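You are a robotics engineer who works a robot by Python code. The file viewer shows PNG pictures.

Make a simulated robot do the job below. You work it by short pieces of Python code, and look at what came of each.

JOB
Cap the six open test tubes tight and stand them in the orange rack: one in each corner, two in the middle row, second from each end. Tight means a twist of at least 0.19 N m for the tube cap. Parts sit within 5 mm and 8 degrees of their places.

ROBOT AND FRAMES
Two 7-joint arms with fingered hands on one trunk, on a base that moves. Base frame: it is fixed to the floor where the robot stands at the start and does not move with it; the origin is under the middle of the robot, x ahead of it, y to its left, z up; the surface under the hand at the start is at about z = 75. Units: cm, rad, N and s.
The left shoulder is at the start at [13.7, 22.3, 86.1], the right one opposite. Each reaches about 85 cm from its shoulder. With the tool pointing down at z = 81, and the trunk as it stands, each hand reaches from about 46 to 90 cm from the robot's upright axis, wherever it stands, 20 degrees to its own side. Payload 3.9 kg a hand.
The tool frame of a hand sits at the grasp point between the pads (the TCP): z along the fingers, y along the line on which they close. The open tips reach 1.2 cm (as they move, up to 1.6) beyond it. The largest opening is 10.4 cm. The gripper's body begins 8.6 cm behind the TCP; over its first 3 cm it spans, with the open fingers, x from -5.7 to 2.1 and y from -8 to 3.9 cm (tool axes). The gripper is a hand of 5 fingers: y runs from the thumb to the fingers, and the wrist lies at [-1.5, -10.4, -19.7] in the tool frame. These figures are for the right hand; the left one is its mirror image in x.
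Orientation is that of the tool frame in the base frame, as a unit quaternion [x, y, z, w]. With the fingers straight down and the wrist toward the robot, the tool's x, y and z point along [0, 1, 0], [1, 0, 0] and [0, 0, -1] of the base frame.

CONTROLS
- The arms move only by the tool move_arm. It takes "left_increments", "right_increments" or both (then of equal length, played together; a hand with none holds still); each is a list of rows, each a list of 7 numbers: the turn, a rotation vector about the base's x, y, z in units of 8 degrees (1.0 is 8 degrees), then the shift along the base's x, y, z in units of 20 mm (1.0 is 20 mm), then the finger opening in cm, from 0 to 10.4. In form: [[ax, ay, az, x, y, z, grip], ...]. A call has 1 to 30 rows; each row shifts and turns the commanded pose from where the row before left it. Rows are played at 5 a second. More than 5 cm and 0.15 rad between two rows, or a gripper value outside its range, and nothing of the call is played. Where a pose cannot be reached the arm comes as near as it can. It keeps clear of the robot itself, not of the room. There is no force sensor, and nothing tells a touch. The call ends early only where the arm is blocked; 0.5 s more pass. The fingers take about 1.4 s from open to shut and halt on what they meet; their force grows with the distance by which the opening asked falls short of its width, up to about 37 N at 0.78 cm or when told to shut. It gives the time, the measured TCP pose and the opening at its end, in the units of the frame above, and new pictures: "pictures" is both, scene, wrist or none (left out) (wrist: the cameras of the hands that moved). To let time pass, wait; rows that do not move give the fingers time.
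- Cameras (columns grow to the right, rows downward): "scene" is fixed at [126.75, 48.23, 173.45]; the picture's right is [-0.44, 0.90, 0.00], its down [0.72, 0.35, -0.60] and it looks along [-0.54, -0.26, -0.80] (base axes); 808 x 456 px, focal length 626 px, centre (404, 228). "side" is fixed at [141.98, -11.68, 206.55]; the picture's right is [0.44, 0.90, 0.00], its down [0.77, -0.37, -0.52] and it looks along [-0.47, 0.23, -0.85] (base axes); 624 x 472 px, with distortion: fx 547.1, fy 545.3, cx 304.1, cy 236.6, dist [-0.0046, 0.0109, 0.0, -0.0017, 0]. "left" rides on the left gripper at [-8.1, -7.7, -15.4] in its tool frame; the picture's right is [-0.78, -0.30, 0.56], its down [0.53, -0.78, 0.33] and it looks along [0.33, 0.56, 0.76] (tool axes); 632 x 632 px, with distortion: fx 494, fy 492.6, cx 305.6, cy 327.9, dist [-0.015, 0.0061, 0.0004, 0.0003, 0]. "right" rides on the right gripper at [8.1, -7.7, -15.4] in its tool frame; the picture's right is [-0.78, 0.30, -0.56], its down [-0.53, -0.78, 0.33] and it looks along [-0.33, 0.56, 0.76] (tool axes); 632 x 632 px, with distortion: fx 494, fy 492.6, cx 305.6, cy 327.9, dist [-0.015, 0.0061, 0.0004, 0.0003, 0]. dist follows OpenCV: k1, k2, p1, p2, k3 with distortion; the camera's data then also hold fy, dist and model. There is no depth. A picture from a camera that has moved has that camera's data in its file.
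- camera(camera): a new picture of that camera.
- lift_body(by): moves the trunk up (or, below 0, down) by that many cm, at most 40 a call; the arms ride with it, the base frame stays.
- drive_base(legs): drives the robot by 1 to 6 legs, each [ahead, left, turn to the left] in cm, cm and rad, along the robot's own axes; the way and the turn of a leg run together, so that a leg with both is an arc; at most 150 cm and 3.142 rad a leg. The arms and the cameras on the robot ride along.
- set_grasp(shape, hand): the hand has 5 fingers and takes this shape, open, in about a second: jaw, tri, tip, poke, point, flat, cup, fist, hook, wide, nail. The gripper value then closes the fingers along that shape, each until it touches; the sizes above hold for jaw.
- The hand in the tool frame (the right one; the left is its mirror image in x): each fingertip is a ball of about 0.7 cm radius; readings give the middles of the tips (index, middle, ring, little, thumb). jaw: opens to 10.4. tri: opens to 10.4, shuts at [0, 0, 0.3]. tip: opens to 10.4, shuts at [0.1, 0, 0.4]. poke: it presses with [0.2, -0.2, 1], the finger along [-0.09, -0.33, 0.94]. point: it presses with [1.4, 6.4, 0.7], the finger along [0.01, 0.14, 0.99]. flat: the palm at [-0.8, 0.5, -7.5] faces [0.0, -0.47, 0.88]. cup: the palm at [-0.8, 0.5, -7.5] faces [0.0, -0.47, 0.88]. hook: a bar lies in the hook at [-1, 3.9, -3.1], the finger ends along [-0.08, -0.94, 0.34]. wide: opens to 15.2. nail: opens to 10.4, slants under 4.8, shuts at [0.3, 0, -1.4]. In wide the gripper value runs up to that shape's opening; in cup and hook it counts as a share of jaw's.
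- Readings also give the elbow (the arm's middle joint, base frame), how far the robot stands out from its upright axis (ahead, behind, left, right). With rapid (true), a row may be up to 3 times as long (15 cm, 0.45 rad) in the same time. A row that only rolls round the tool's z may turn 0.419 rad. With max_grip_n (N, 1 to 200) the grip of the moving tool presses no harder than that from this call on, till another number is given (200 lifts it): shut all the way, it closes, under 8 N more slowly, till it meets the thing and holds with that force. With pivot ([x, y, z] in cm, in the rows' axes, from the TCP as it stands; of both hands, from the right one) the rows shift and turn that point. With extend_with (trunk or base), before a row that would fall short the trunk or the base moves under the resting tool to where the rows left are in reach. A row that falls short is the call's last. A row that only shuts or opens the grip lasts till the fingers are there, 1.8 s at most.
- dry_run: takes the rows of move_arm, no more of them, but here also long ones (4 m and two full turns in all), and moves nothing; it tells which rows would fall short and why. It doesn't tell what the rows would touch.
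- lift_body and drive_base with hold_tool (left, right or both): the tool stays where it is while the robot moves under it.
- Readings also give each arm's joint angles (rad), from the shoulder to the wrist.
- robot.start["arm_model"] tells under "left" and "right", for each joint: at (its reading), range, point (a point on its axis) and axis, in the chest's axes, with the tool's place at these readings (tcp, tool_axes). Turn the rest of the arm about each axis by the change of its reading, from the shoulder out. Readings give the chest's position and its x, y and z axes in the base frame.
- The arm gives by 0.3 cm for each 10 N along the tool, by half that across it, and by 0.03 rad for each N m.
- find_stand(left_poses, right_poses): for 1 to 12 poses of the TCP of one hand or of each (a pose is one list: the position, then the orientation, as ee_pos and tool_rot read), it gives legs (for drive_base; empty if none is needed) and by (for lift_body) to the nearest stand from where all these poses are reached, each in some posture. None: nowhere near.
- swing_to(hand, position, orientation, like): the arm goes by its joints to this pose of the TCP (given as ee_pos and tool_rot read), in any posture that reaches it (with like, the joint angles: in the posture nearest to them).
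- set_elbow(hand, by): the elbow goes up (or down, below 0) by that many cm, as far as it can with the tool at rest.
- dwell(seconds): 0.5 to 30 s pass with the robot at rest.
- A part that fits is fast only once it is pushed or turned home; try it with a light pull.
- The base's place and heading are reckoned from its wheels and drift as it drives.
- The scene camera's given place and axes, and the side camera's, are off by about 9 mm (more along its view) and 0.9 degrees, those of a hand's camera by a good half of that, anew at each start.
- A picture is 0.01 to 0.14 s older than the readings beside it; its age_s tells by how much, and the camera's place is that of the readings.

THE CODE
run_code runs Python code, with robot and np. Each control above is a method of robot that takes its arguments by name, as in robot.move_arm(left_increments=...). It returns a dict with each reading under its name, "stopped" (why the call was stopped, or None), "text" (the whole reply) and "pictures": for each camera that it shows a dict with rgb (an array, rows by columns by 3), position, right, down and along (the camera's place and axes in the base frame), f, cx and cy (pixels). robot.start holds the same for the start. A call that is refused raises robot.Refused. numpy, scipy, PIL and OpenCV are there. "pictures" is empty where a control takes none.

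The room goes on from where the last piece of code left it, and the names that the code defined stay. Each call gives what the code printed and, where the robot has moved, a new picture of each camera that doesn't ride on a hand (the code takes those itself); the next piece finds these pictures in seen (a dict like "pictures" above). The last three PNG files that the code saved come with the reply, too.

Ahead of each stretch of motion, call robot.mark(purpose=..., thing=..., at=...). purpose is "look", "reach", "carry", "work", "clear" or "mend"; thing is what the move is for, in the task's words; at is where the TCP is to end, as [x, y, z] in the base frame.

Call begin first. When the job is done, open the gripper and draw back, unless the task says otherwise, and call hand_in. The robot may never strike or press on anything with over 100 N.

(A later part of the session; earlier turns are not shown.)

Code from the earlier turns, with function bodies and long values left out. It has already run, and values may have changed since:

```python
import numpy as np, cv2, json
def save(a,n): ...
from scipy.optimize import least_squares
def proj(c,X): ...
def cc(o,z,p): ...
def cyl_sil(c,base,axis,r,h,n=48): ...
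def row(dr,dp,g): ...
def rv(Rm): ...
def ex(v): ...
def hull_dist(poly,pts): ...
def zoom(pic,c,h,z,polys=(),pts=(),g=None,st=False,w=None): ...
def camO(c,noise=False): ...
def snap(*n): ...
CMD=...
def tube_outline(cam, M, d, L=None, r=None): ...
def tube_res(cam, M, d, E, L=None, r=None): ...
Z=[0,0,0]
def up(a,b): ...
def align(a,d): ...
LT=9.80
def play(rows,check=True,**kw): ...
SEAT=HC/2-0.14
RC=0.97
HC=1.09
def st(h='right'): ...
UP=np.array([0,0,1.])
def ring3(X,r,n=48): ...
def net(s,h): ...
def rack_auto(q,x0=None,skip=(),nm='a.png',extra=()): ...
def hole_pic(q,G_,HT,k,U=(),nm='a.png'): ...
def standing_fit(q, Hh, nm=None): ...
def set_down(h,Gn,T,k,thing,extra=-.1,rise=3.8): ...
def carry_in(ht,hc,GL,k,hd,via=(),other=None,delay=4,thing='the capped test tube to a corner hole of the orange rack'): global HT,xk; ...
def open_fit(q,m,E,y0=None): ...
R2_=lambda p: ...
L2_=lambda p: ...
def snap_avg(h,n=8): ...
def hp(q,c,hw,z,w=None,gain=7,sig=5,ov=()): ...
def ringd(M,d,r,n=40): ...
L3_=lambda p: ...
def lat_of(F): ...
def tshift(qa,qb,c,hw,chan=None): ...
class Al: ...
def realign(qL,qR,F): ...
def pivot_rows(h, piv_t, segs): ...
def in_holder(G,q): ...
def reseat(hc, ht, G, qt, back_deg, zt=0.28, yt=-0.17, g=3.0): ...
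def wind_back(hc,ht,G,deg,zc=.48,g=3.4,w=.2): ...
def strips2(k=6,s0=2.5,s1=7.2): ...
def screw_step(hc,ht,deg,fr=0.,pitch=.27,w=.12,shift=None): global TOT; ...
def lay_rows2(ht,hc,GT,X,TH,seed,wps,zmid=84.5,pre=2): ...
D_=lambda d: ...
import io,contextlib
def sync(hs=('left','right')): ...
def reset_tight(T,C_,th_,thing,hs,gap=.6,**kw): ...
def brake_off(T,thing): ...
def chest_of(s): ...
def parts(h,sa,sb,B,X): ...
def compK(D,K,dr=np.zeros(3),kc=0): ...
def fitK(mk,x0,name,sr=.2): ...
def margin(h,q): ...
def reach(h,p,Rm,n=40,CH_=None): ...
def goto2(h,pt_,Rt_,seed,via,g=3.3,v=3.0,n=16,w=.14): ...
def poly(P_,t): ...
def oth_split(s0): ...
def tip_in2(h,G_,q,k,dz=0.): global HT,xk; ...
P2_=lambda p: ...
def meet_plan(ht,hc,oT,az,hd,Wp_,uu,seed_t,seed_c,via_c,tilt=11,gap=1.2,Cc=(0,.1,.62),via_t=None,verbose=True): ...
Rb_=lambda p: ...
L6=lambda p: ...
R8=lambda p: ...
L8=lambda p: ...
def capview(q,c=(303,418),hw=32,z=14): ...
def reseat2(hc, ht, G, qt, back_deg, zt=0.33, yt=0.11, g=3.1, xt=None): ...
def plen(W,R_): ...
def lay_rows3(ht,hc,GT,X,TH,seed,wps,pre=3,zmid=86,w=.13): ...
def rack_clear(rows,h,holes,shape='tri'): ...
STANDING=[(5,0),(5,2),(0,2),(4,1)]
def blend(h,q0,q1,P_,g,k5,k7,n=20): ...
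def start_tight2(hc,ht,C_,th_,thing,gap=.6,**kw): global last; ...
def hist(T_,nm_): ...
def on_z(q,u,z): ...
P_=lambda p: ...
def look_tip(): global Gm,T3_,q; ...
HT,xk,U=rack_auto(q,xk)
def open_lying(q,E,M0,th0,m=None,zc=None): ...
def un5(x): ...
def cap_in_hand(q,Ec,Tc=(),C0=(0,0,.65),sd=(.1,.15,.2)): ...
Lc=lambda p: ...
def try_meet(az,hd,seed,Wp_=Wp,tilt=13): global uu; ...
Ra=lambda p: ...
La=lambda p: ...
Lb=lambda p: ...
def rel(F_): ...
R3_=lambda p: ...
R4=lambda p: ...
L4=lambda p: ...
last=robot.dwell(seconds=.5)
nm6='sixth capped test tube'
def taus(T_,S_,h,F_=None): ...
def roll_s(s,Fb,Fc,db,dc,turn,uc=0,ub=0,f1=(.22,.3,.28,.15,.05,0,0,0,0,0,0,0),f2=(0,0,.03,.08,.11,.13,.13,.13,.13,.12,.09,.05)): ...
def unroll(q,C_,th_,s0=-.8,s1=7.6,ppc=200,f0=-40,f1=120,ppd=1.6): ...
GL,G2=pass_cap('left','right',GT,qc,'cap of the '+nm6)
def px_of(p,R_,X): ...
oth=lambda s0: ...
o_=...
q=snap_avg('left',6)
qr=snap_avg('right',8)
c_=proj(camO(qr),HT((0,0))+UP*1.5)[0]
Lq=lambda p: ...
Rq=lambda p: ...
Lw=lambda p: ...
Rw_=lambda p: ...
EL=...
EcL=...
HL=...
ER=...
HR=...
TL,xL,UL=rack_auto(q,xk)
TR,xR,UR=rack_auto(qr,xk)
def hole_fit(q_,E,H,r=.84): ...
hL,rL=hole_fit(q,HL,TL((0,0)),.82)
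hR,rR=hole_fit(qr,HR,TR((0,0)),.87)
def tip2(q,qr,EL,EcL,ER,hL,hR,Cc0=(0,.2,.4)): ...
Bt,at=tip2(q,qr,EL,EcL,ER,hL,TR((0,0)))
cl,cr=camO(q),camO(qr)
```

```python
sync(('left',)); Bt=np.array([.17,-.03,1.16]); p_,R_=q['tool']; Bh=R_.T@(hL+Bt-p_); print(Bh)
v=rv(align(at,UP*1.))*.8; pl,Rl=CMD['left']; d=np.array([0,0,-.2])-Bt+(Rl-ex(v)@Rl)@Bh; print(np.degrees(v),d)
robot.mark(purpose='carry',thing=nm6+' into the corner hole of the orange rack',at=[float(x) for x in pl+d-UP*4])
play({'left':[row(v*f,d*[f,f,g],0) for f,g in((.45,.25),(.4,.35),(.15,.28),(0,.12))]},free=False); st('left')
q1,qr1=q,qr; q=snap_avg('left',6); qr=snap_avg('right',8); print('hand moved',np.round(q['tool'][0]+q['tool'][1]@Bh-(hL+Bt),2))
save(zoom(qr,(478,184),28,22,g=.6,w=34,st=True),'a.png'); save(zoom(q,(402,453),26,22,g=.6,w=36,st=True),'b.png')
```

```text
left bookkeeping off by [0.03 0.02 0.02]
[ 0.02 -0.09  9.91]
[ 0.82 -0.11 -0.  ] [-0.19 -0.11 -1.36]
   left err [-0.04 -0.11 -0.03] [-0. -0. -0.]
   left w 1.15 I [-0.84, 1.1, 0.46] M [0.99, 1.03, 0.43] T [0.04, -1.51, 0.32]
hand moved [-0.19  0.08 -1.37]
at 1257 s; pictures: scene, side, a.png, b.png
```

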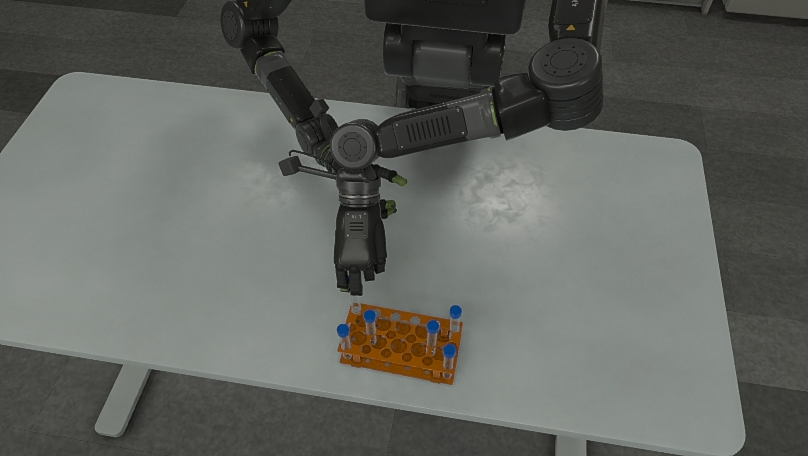

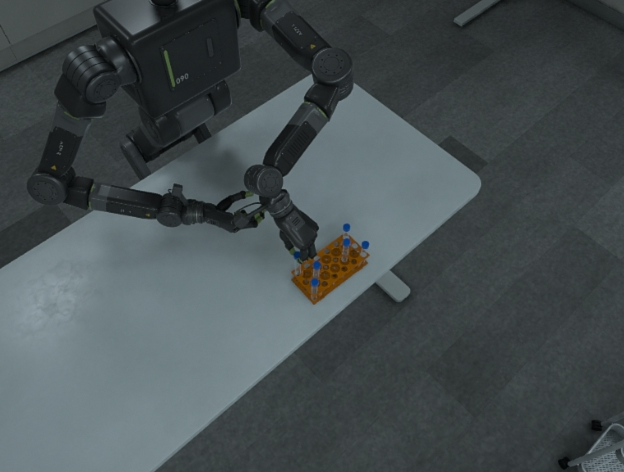

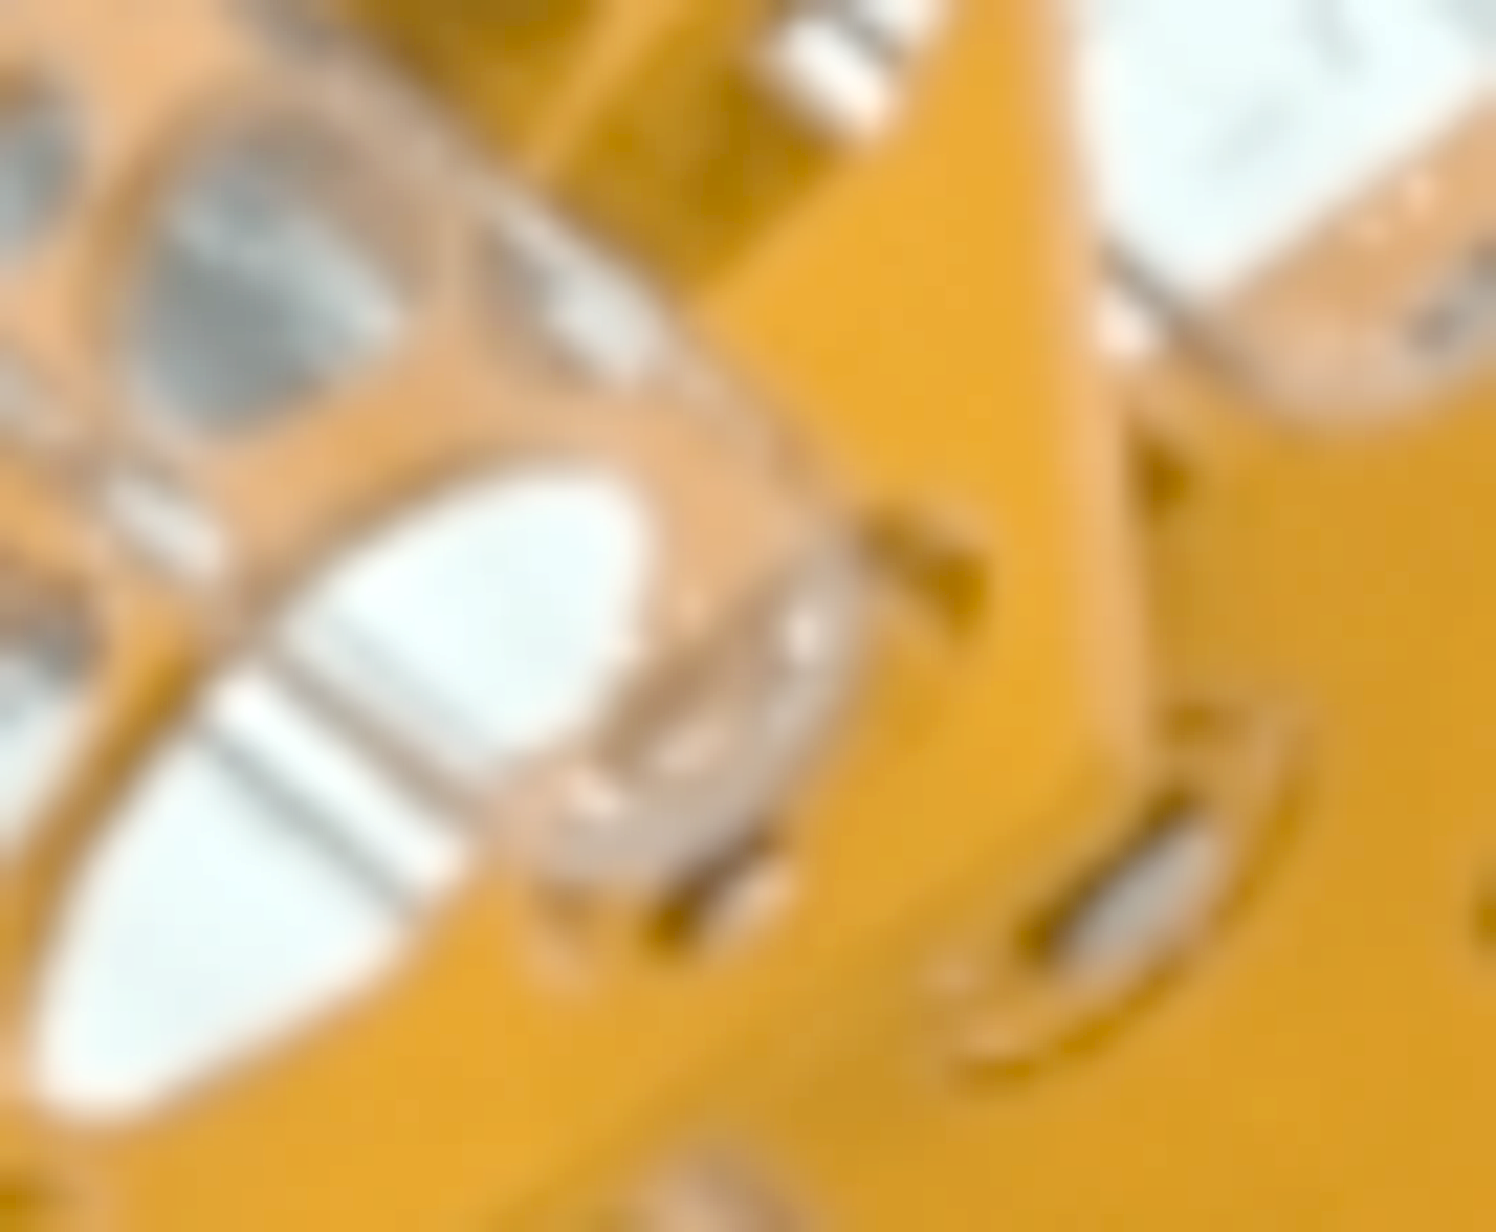

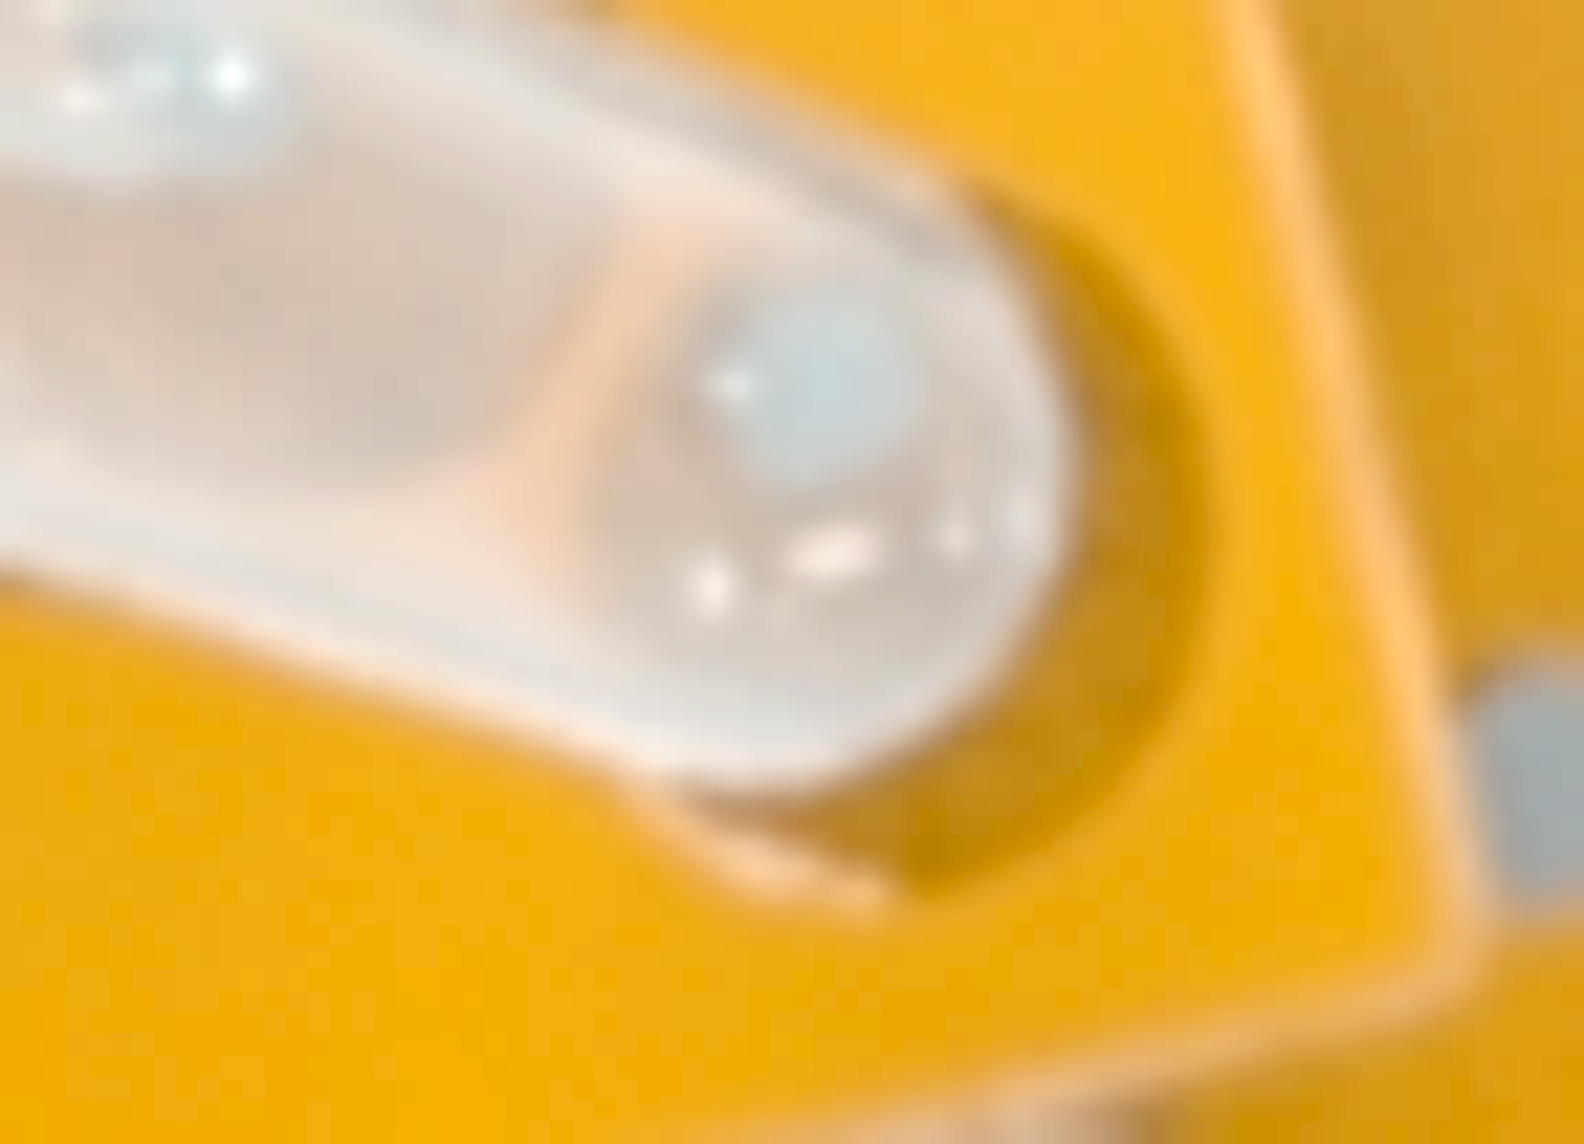

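```python
Rq2=lambda p:cc((444,156),22,p)
HL=np.array([Lq(p) for p in[(980,190),(1080,235),(1160,325),(1210,440),(1220,540),(1200,660),(1130,785),(1030,865),(930,897),(800,870),(690,815)]])
ER=np.array([Rq2(p) for p in[(370,20),(480,130),(600,235),(720,335),(810,440),(865,520),(880,600),(865,690),(810,780),(640,895),(560,885),(470,835),(370,755),(270,675)]])
TL,xL,UL=rack_auto(q,xL); TR,xR,UR=rack_auto(qr,xR); hL,rL=hole_fit(q,HL,TL((0,0)),.82); print(TL((0,0)),hL,np.round(rL,1),TR((0,0)))
for a_,b_ in((TL((0,0)),TR((0,0))),(hL,hR),(TL((0,0)),hR),(hL,TR((0,0)))): Bt,at=tip2(q,qr,EL,EcL,ER,a_,b_)
cl,cr=camO(q),camO(qr)
save(zoom(qr,(474,186),40,14,[proj(cr,ring3(TR((i,j)),.87)) for i in range(6) for j in range(3)]+[tube_outline(cr,TR((0,0))+Bt+at*LT,at,L=LT)[0]],list(ER),g=.6,w=50),'a.png')
save(zoom(q,(385,440),45,12,[proj(cl,ring3(TL((i,j)),.87)) for i in range(6) for j in range(3)]+[proj(cl,ring3(hL,.82)),tube_outline(cl,hL+Bt+at*LT,at,L=LT)[0]],list(EL)+list(HL),g=.6,w=60),'b.png')
```

```text
rack [ 0.23 -0.22 -0.05  0.02  0.85] n 196 median px 0.53
rack [ 0.55 -0.03 -0.2   0.01  0.8 ] n 355 median px 0.43
[82.57 17.3  79.69] [82.49 17.34 79.69] [ 0.6  0.5  0.1 -0.1 -0.2 -0.1  0.1  0.3  0.4 -0.1  0.4] [82.85 17.49 79.55]
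tip - hole [ 0.    0.05 -0.06] sd [0.02 0.03 0.04] axis [-0.01  0.    1.  ] cap in hand [-0.01  0.08  0.43] rms 0.88
tip - hole [ 0.1   0.12 -0.28] sd [0.02 0.02 0.04] axis [-0.    0.01  1.  ] cap in hand [0.11 0.21 0.65] rms 0.76
tip - hole [ 0.03  0.1  -0.21] sd [0.03 0.03 0.05] axis [-0.    0.01  1.  ] cap in hand [0.08 0.17 0.59] rms 0.98
tip - hole [ 0.08  0.07 -0.12] sd [0.02 0.02 0.04] axis [-0. -0.  1.] cap in hand [0.03 0.12 0.49] rms 0.75
at 1257 s; pictures: a.png, b.png
```

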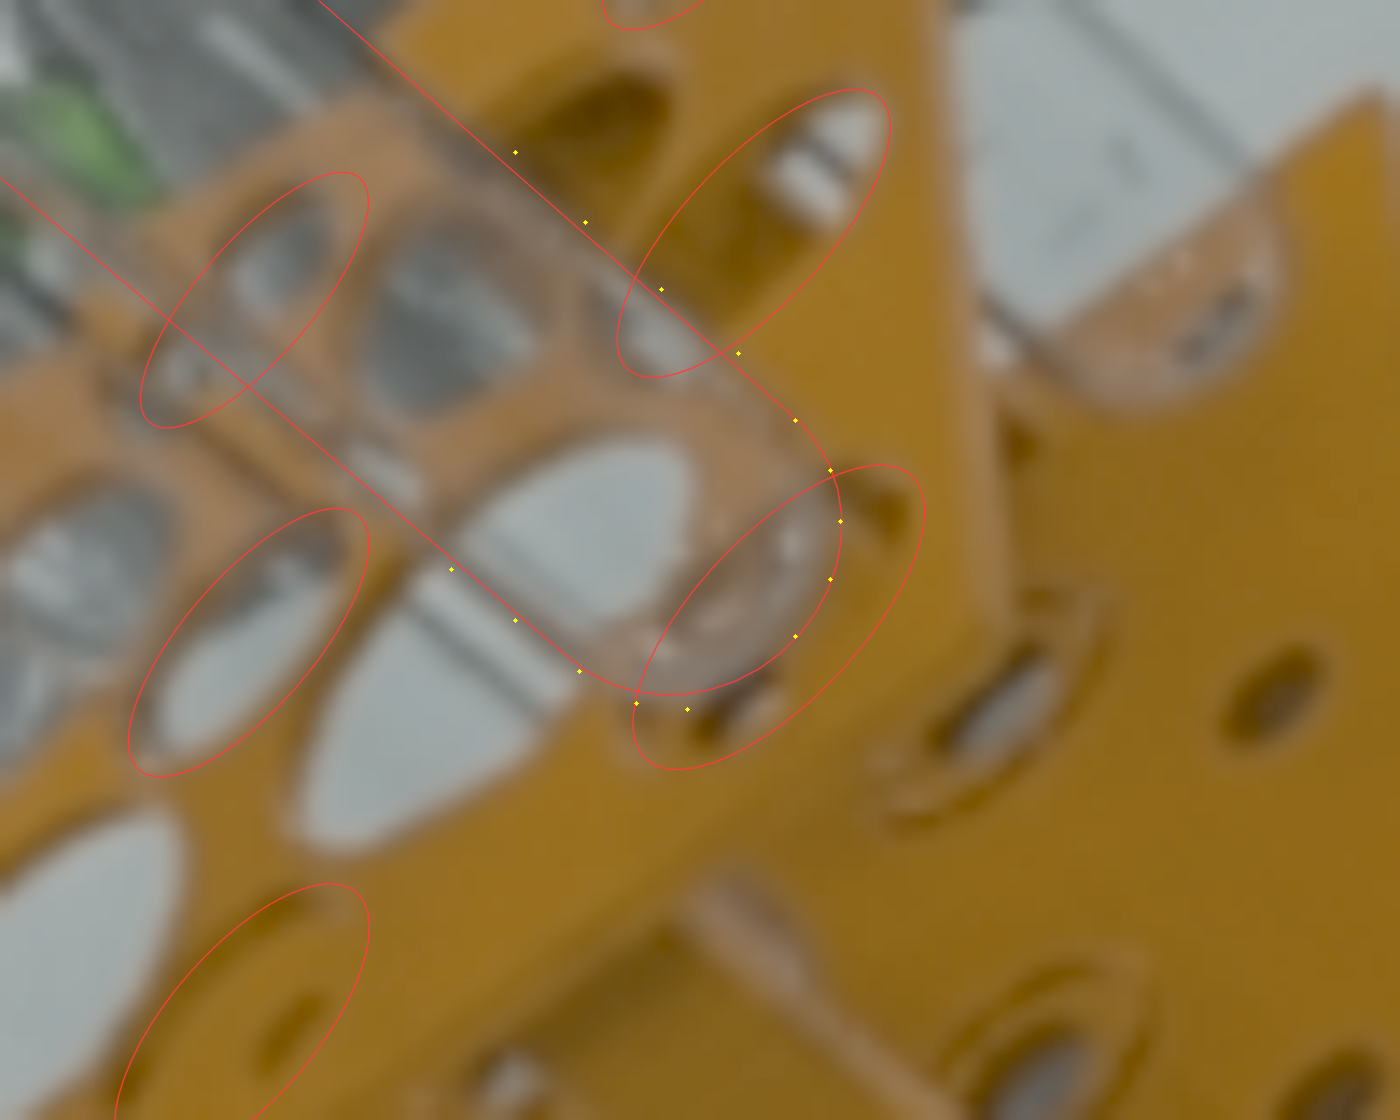

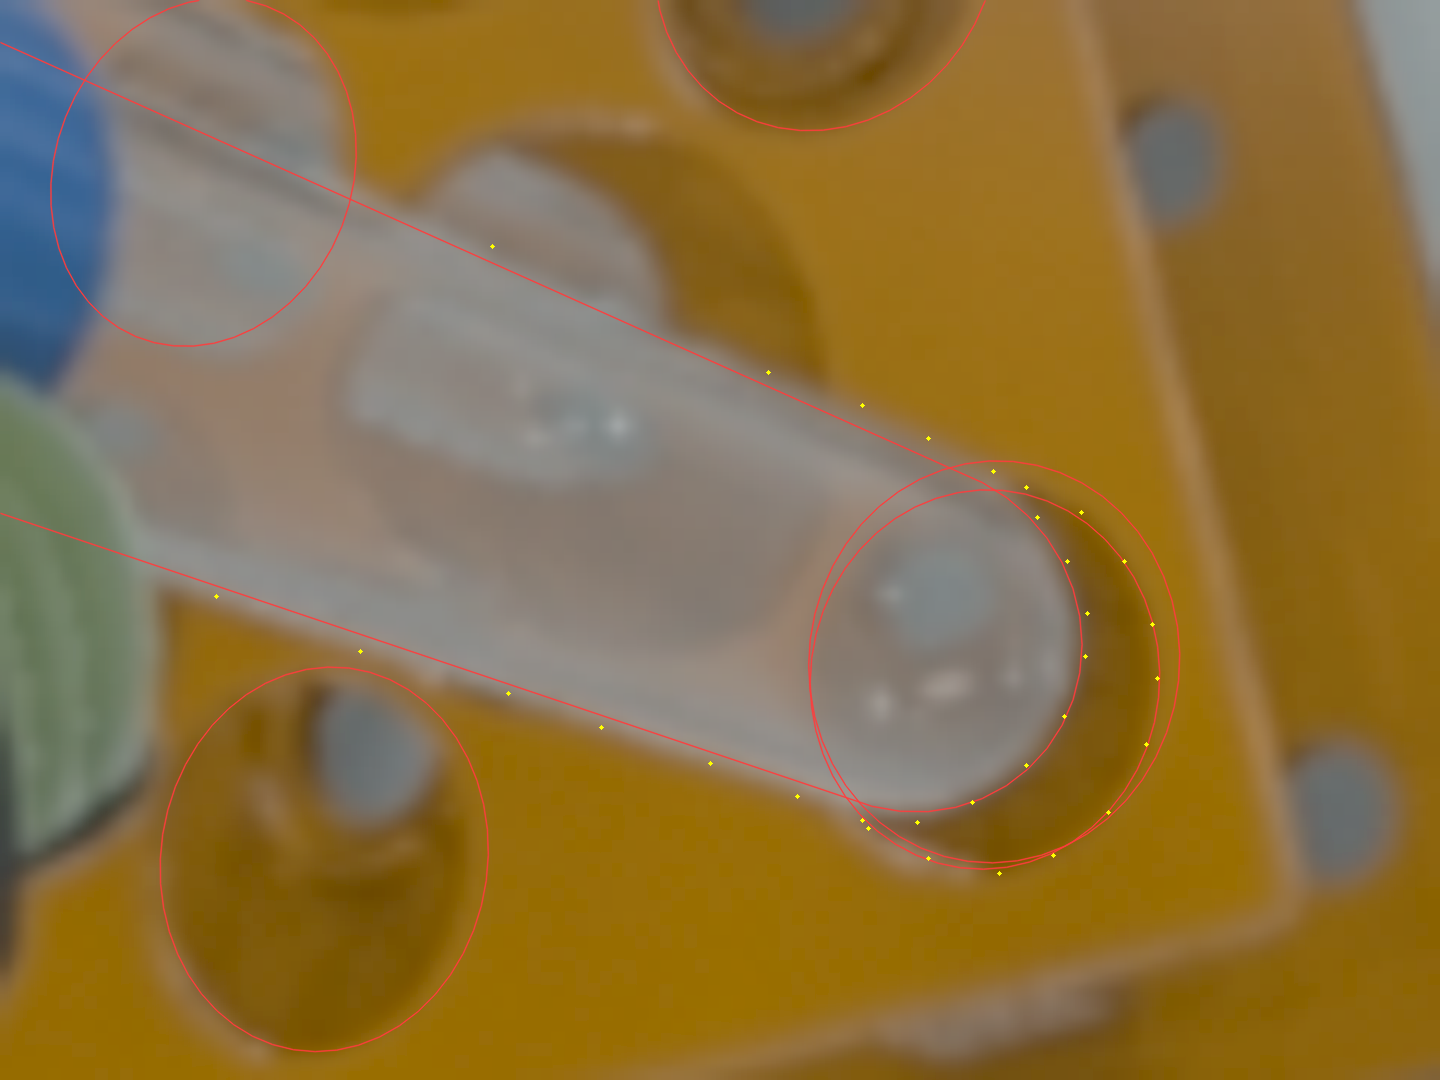

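```python
e=np.array([-.07,-.08,0]); ez0=q['tool'][0][2]-CMD['left'][0][2]
play({'left':[row(Z,e*g-UP*1.0*f,0) for f,g in((.12,.75),(.28,.25),(.32,0),(.28,0))]},free=False); st('left')
q2,qr2=q,qr; q=snap_avg('left',5); qr=snap_avg('right',6); print('z error',np.round([ez0,q['tool'][0][2]-CMD['left'][0][2]],2),'hand moved',np.round(q['tool'][0]-q2['tool'][0],2))
TL,xL,UL=rack_auto(q,xL); TR,xR,UR=rack_auto(qr,xR); cl,cr=camO(q),camO(qr); Bn=np.array([0,0,-1.15])
save(zoom(qr,(478,190),40,14,[proj(cr,ring3(TR((i,j)),.87)) for i in range(6) for j in range(3)]+[tube_outline(cr,TR((0,0))+Bn+UP*LT,UP*1.,L=LT)[0]],g=.6,w=50),'a.png')
save(zoom(q,(370,435),50,10,[tube_outline(cl,q['tool'][0]+q['tool'][1]@(q2['tool'][1].T@(hL+Bt+at*LT-q2['tool'][0])),at,L=LT)[0]],g=.6,w=85),'b.png')
```

```text
left err [0.07 0.12 0.04] [-0. -0. -0.]
   left w 1.15 I [-0.75, 1.08, 0.38] M [0.82, 1.08, 0.34] T [0.03, -1.49, 0.3]
z error [-0.    0.12] hand moved [ 0.04  0.04 -0.87]
rack [ 0.32 -0.18  0.06  0.02  0.84] n 184 median px 0.46
rack [ 0.44 -0.17 -0.12  0.02  0.8 ] n 352 median px 0.38
at 1259 s; pictures: scene, side, a.png, b.png
```

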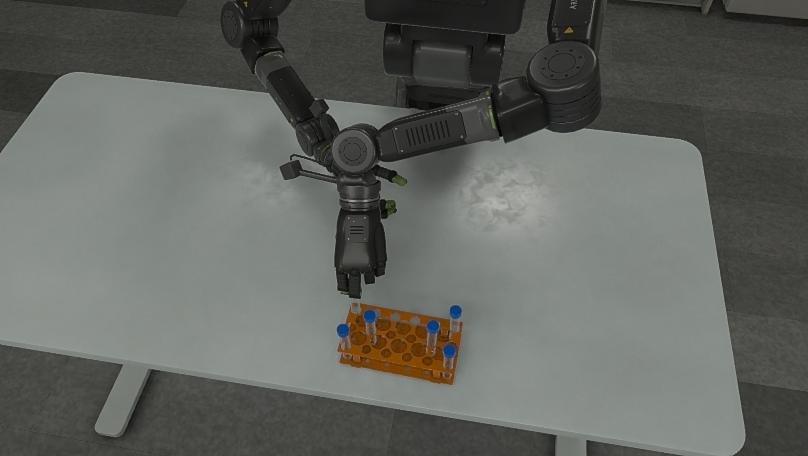

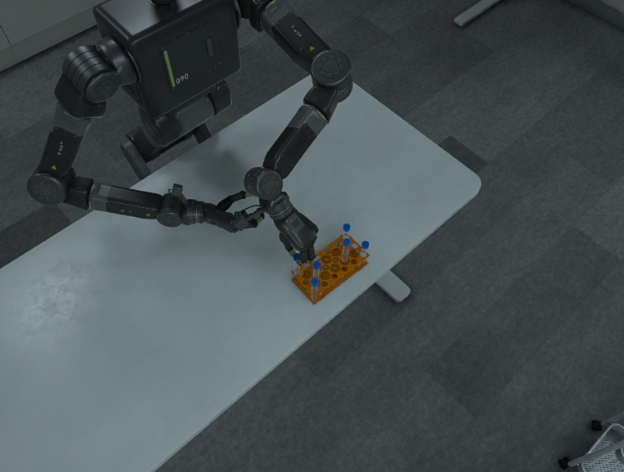

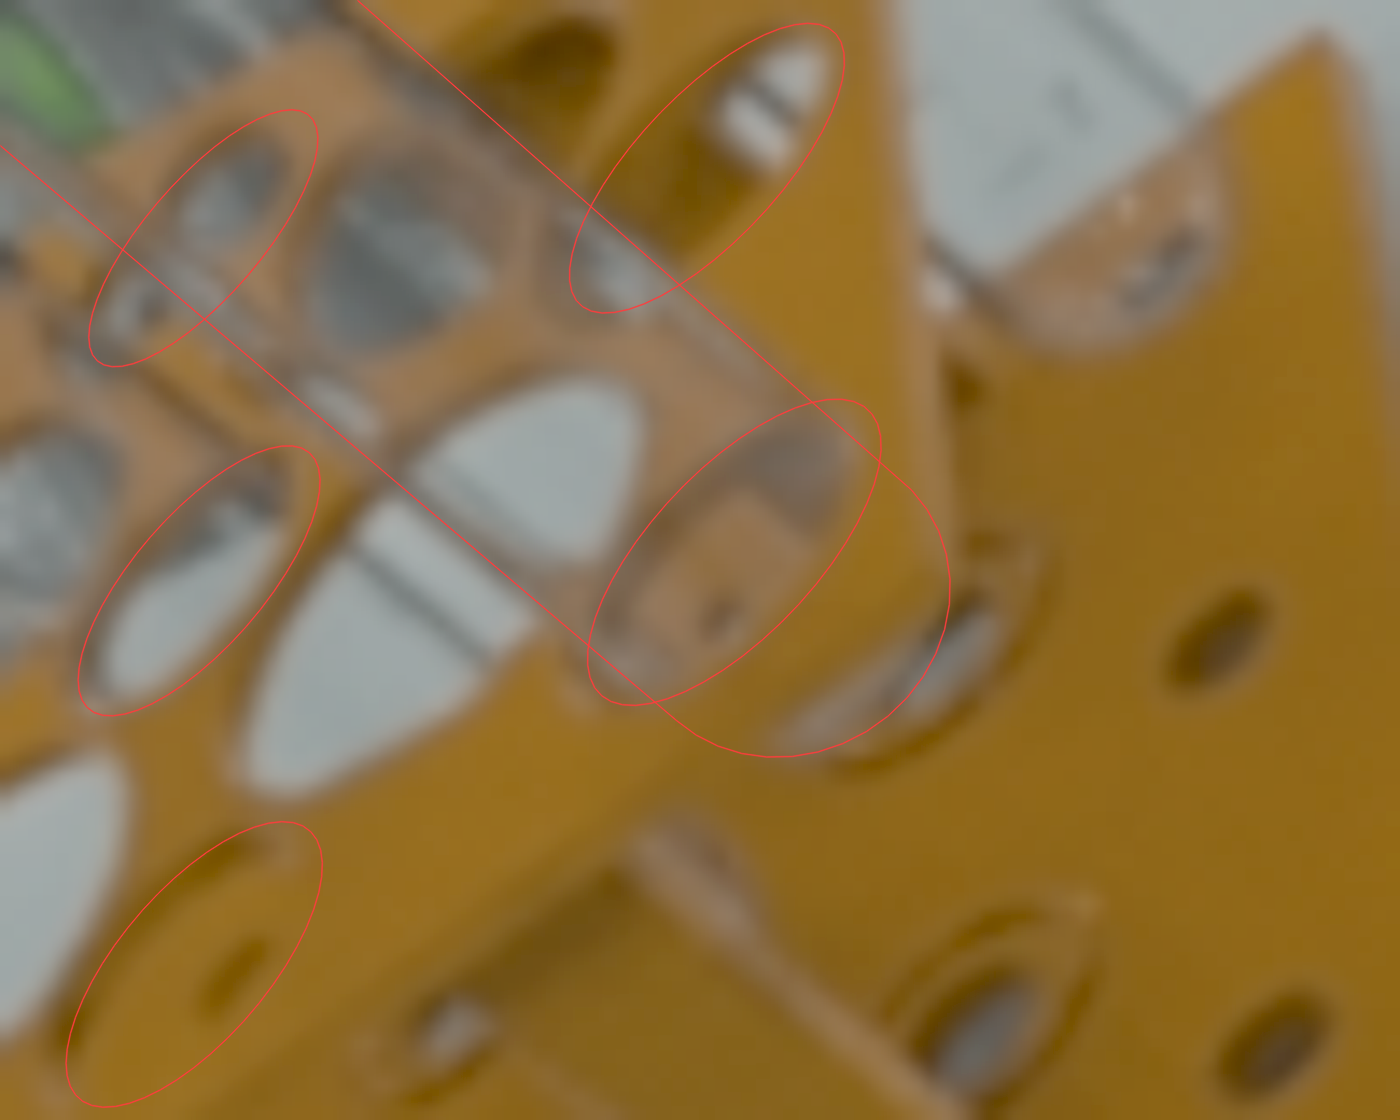

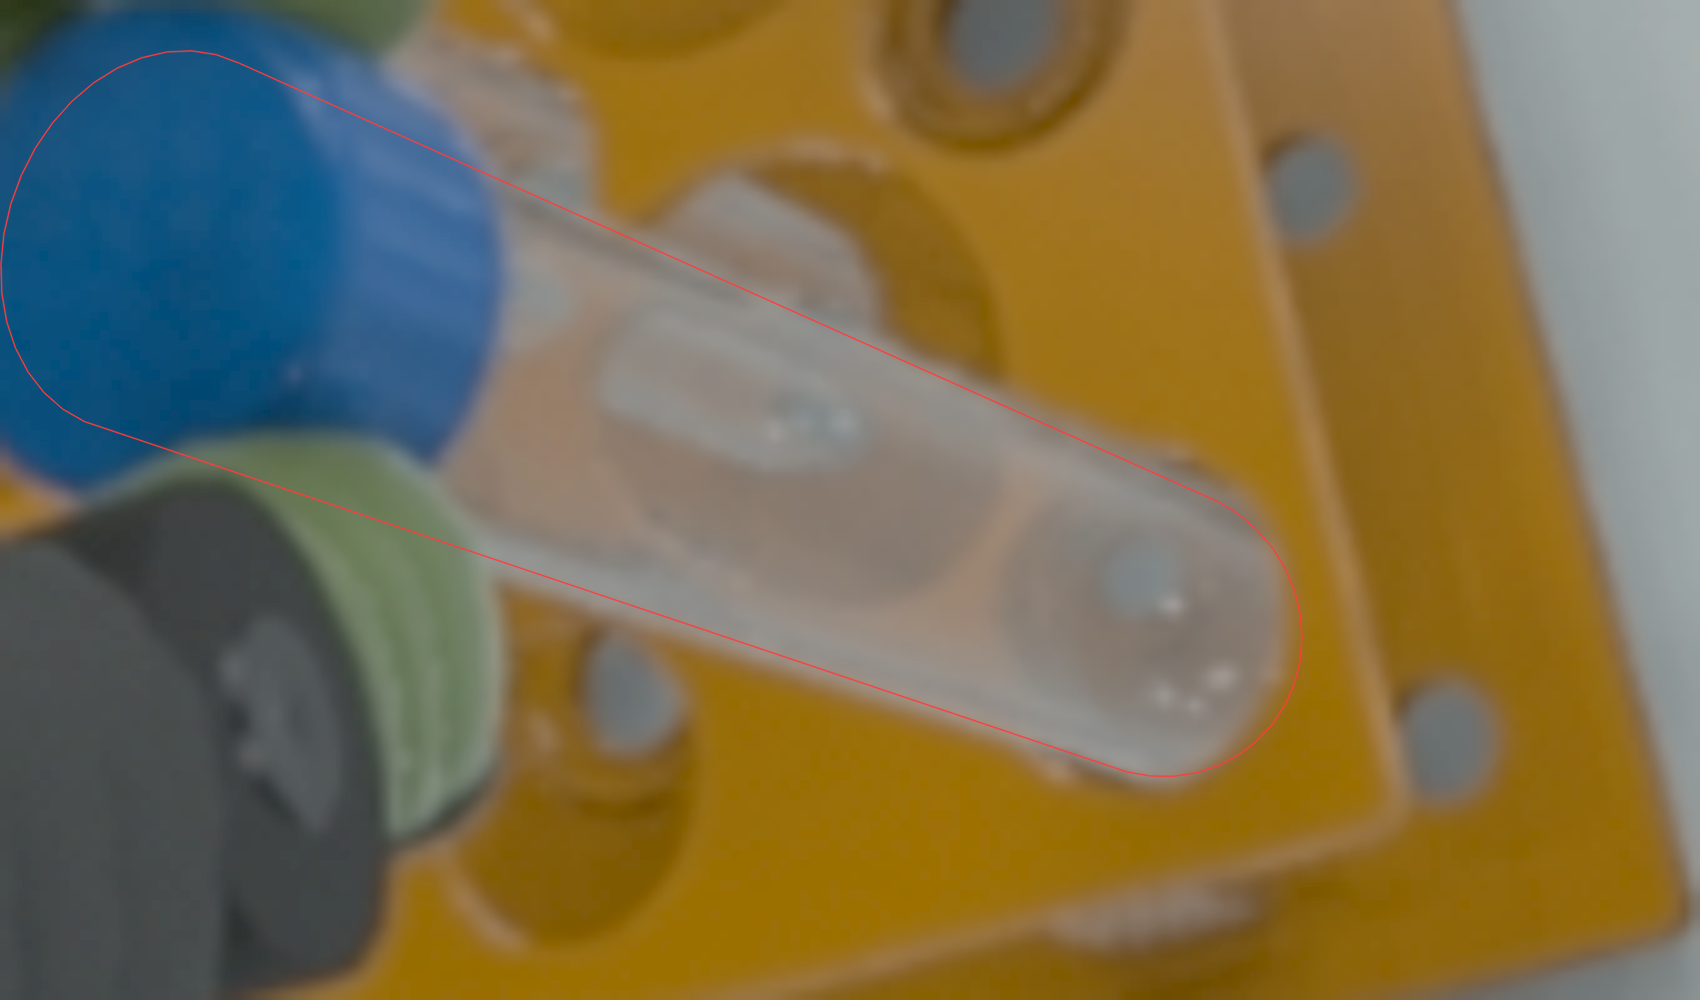

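```python
p_,R_=q['tool']; Hn=TL((0,0)); print(np.round(p_,2),Hn)
Gn=dict(B=Hn+[0,0,-1.15],a=UP*1.); Gn['C']=Gn['B']+UP*(LT-SEAT); Gn['Bh']=R_.T@(Gn['B']-p_)
robot.mark(purpose='carry',thing=nm6+' into the corner hole of the orange rack',at=[float(v) for v in CMD['left'][0]-UP*3.0])
set_down('left',Gn,TL,(0,0),'let go of the sixth test tube in the rack',extra=-.08,rise=4.2); print(last['stopped'])
q=snap('left'); HT,xk,U=rack_auto(q,xL); S5=standing_fit(q,HT((0,0))); hole_pic(q,S5,HT,(0,0)); STANDING.append((0,0))
qr=snap_avg('right',4); save(zoom(qr,(440,170),110,5,g=.6,w=140),'c.png')
```

```text
[82.47 17.36 88.58] [82.65 17.34 79.8 ]
   left err [ 0.05 -0.06  0.08] [-0. -0. -0.]
   left w 1.16 I [-0.73, 1.22, 0.42] M [0.81, 1.03, 0.25] T [-0.11, -1.58, 0.38]
   left err [ 0.04 -0.05  0.09] [-0. -0. -0.]
   left err [ 0.06  0.09 -0.06] [-0. -0. -0.]
None
rack [ 0.29 -0.16 -0.08  0.01  0.85] n 225 median px 0.56
cap [82.37 16.95 84.88] tilt 5.2 cap - hole [-0.23 -0.41  5.21] cost 2.7/70
at 1263 s; pictures: scene, side, a.png, c.png
```

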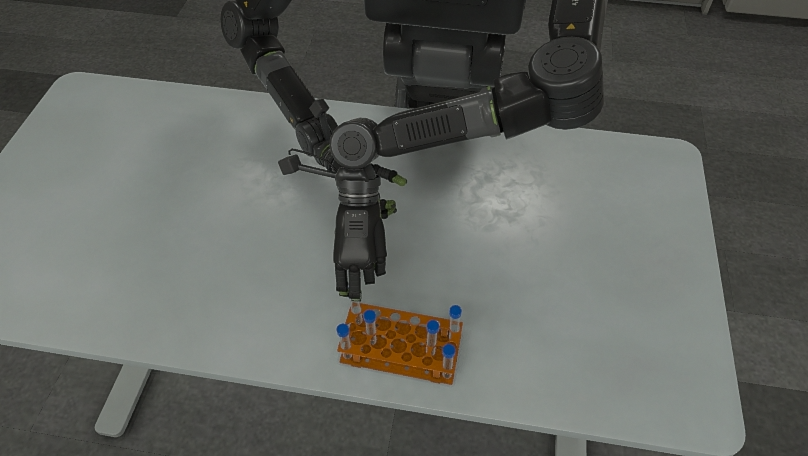

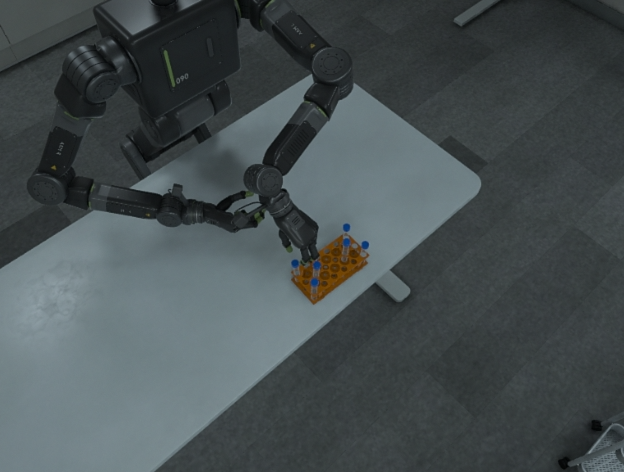

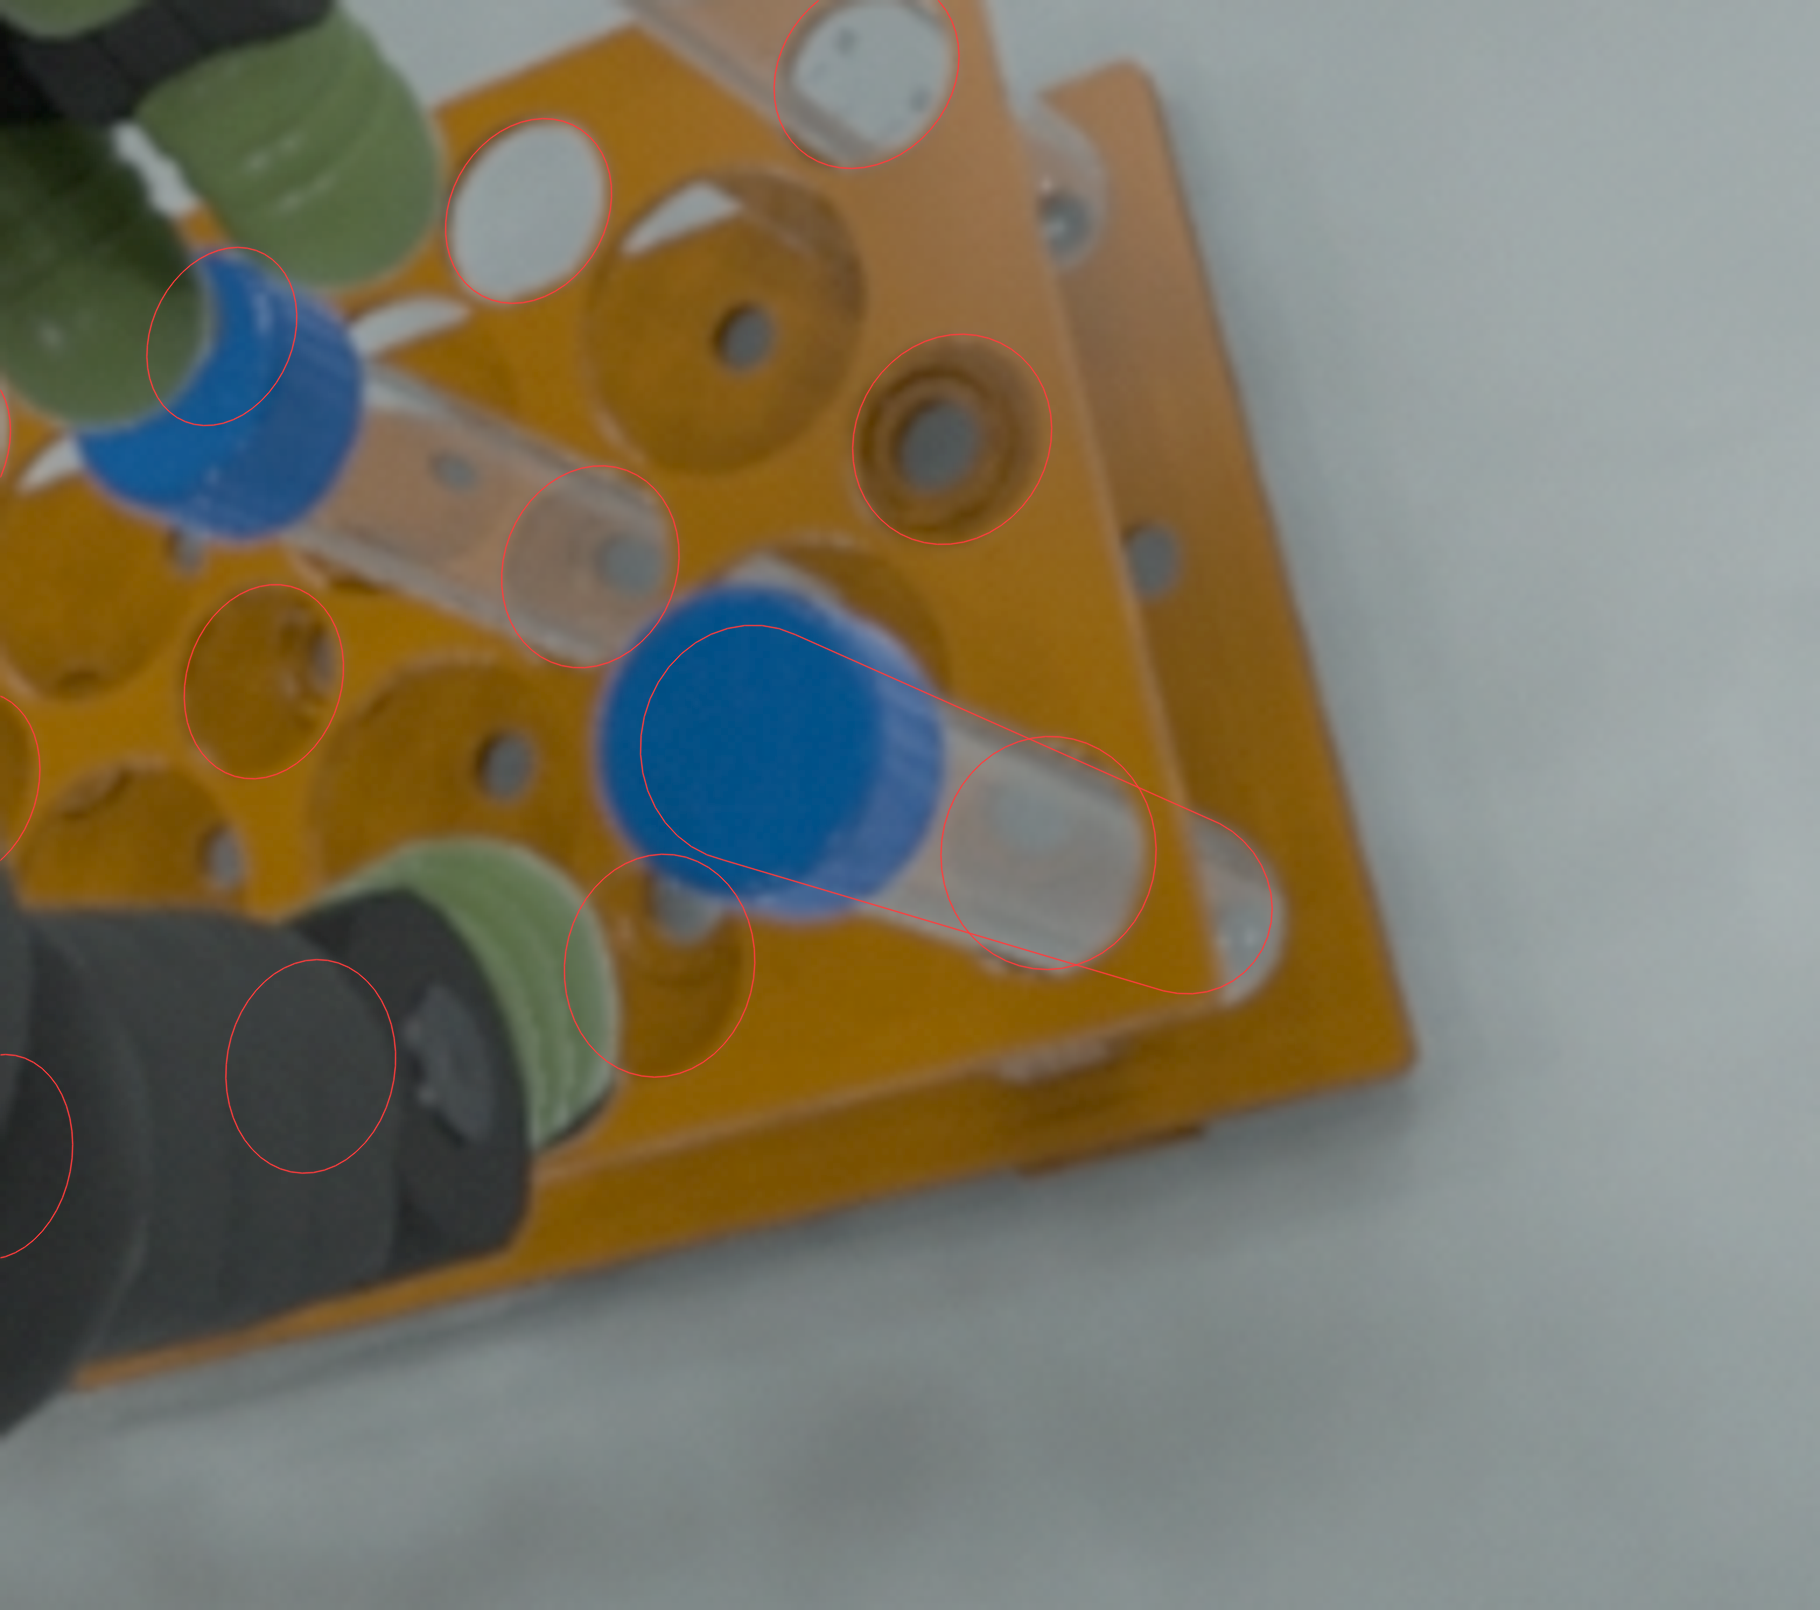

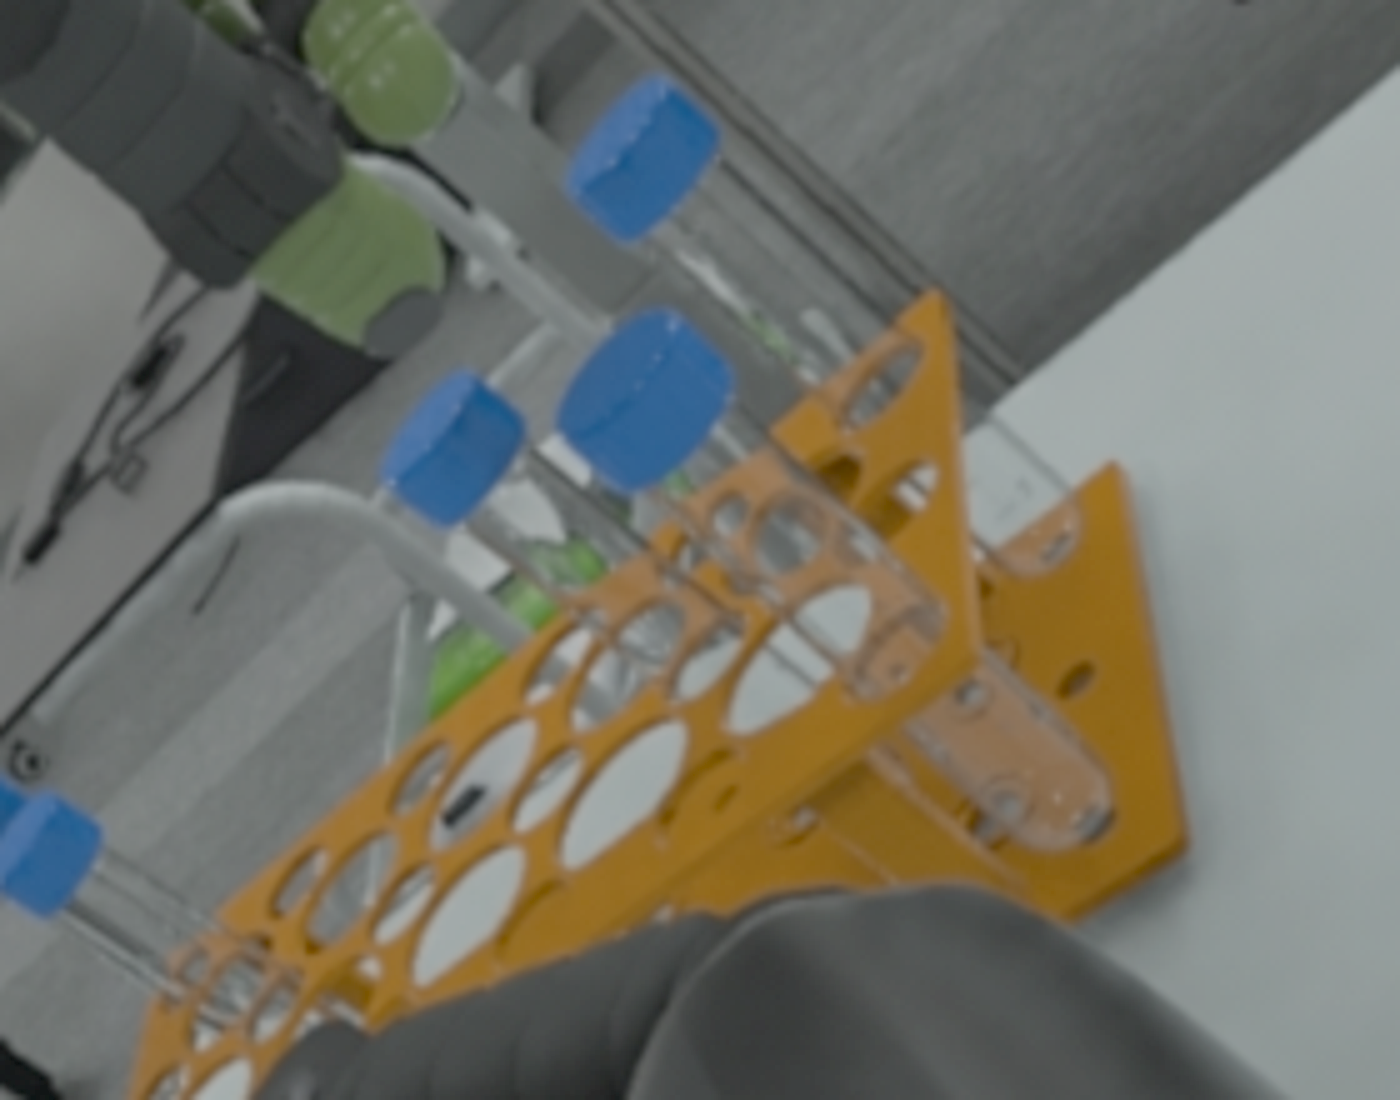

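```python
q=snap_avg('left',6); qr=snap_avg('right',8); TL,xL,_=rack_auto(q,xL); TR,xR,_=rack_auto(qr,xR)
cl,cr=camO(q),camO(qr); print(proj(cl,TL((0,0))),proj(cr,TR((0,0))))
ov=lambda c,T:[tube_outline(c,T((0,0))+UP*(LT-4.23),UP*1.,L=LT)[0],proj(c,ring3(T((0,0)),.87))]
save(zoom(qr,(468,178),58,11,ov(cr,TR),g=.6,w=68),'a.png'); c_=proj(cl,TL((0,0))+UP*1)[0]; oL=(round(c_[0])-65,round(c_[1])-42); print(oL)
save(zoom(q,c_,42,12,ov(cl,TL),g=.6,w=65),'b.png')
```

```text
rack [ 0.26 -0.19 -0.02  0.01  0.84] n 223 median px 0.57
rack [ 0.35 -0.26 -0.07  0.01  0.79] n 357 median px 0.36
[[408.69 450.93]] [[480.33 190.13]]
(336, 406)
at 1263 s; pictures: a.png, b.png
```

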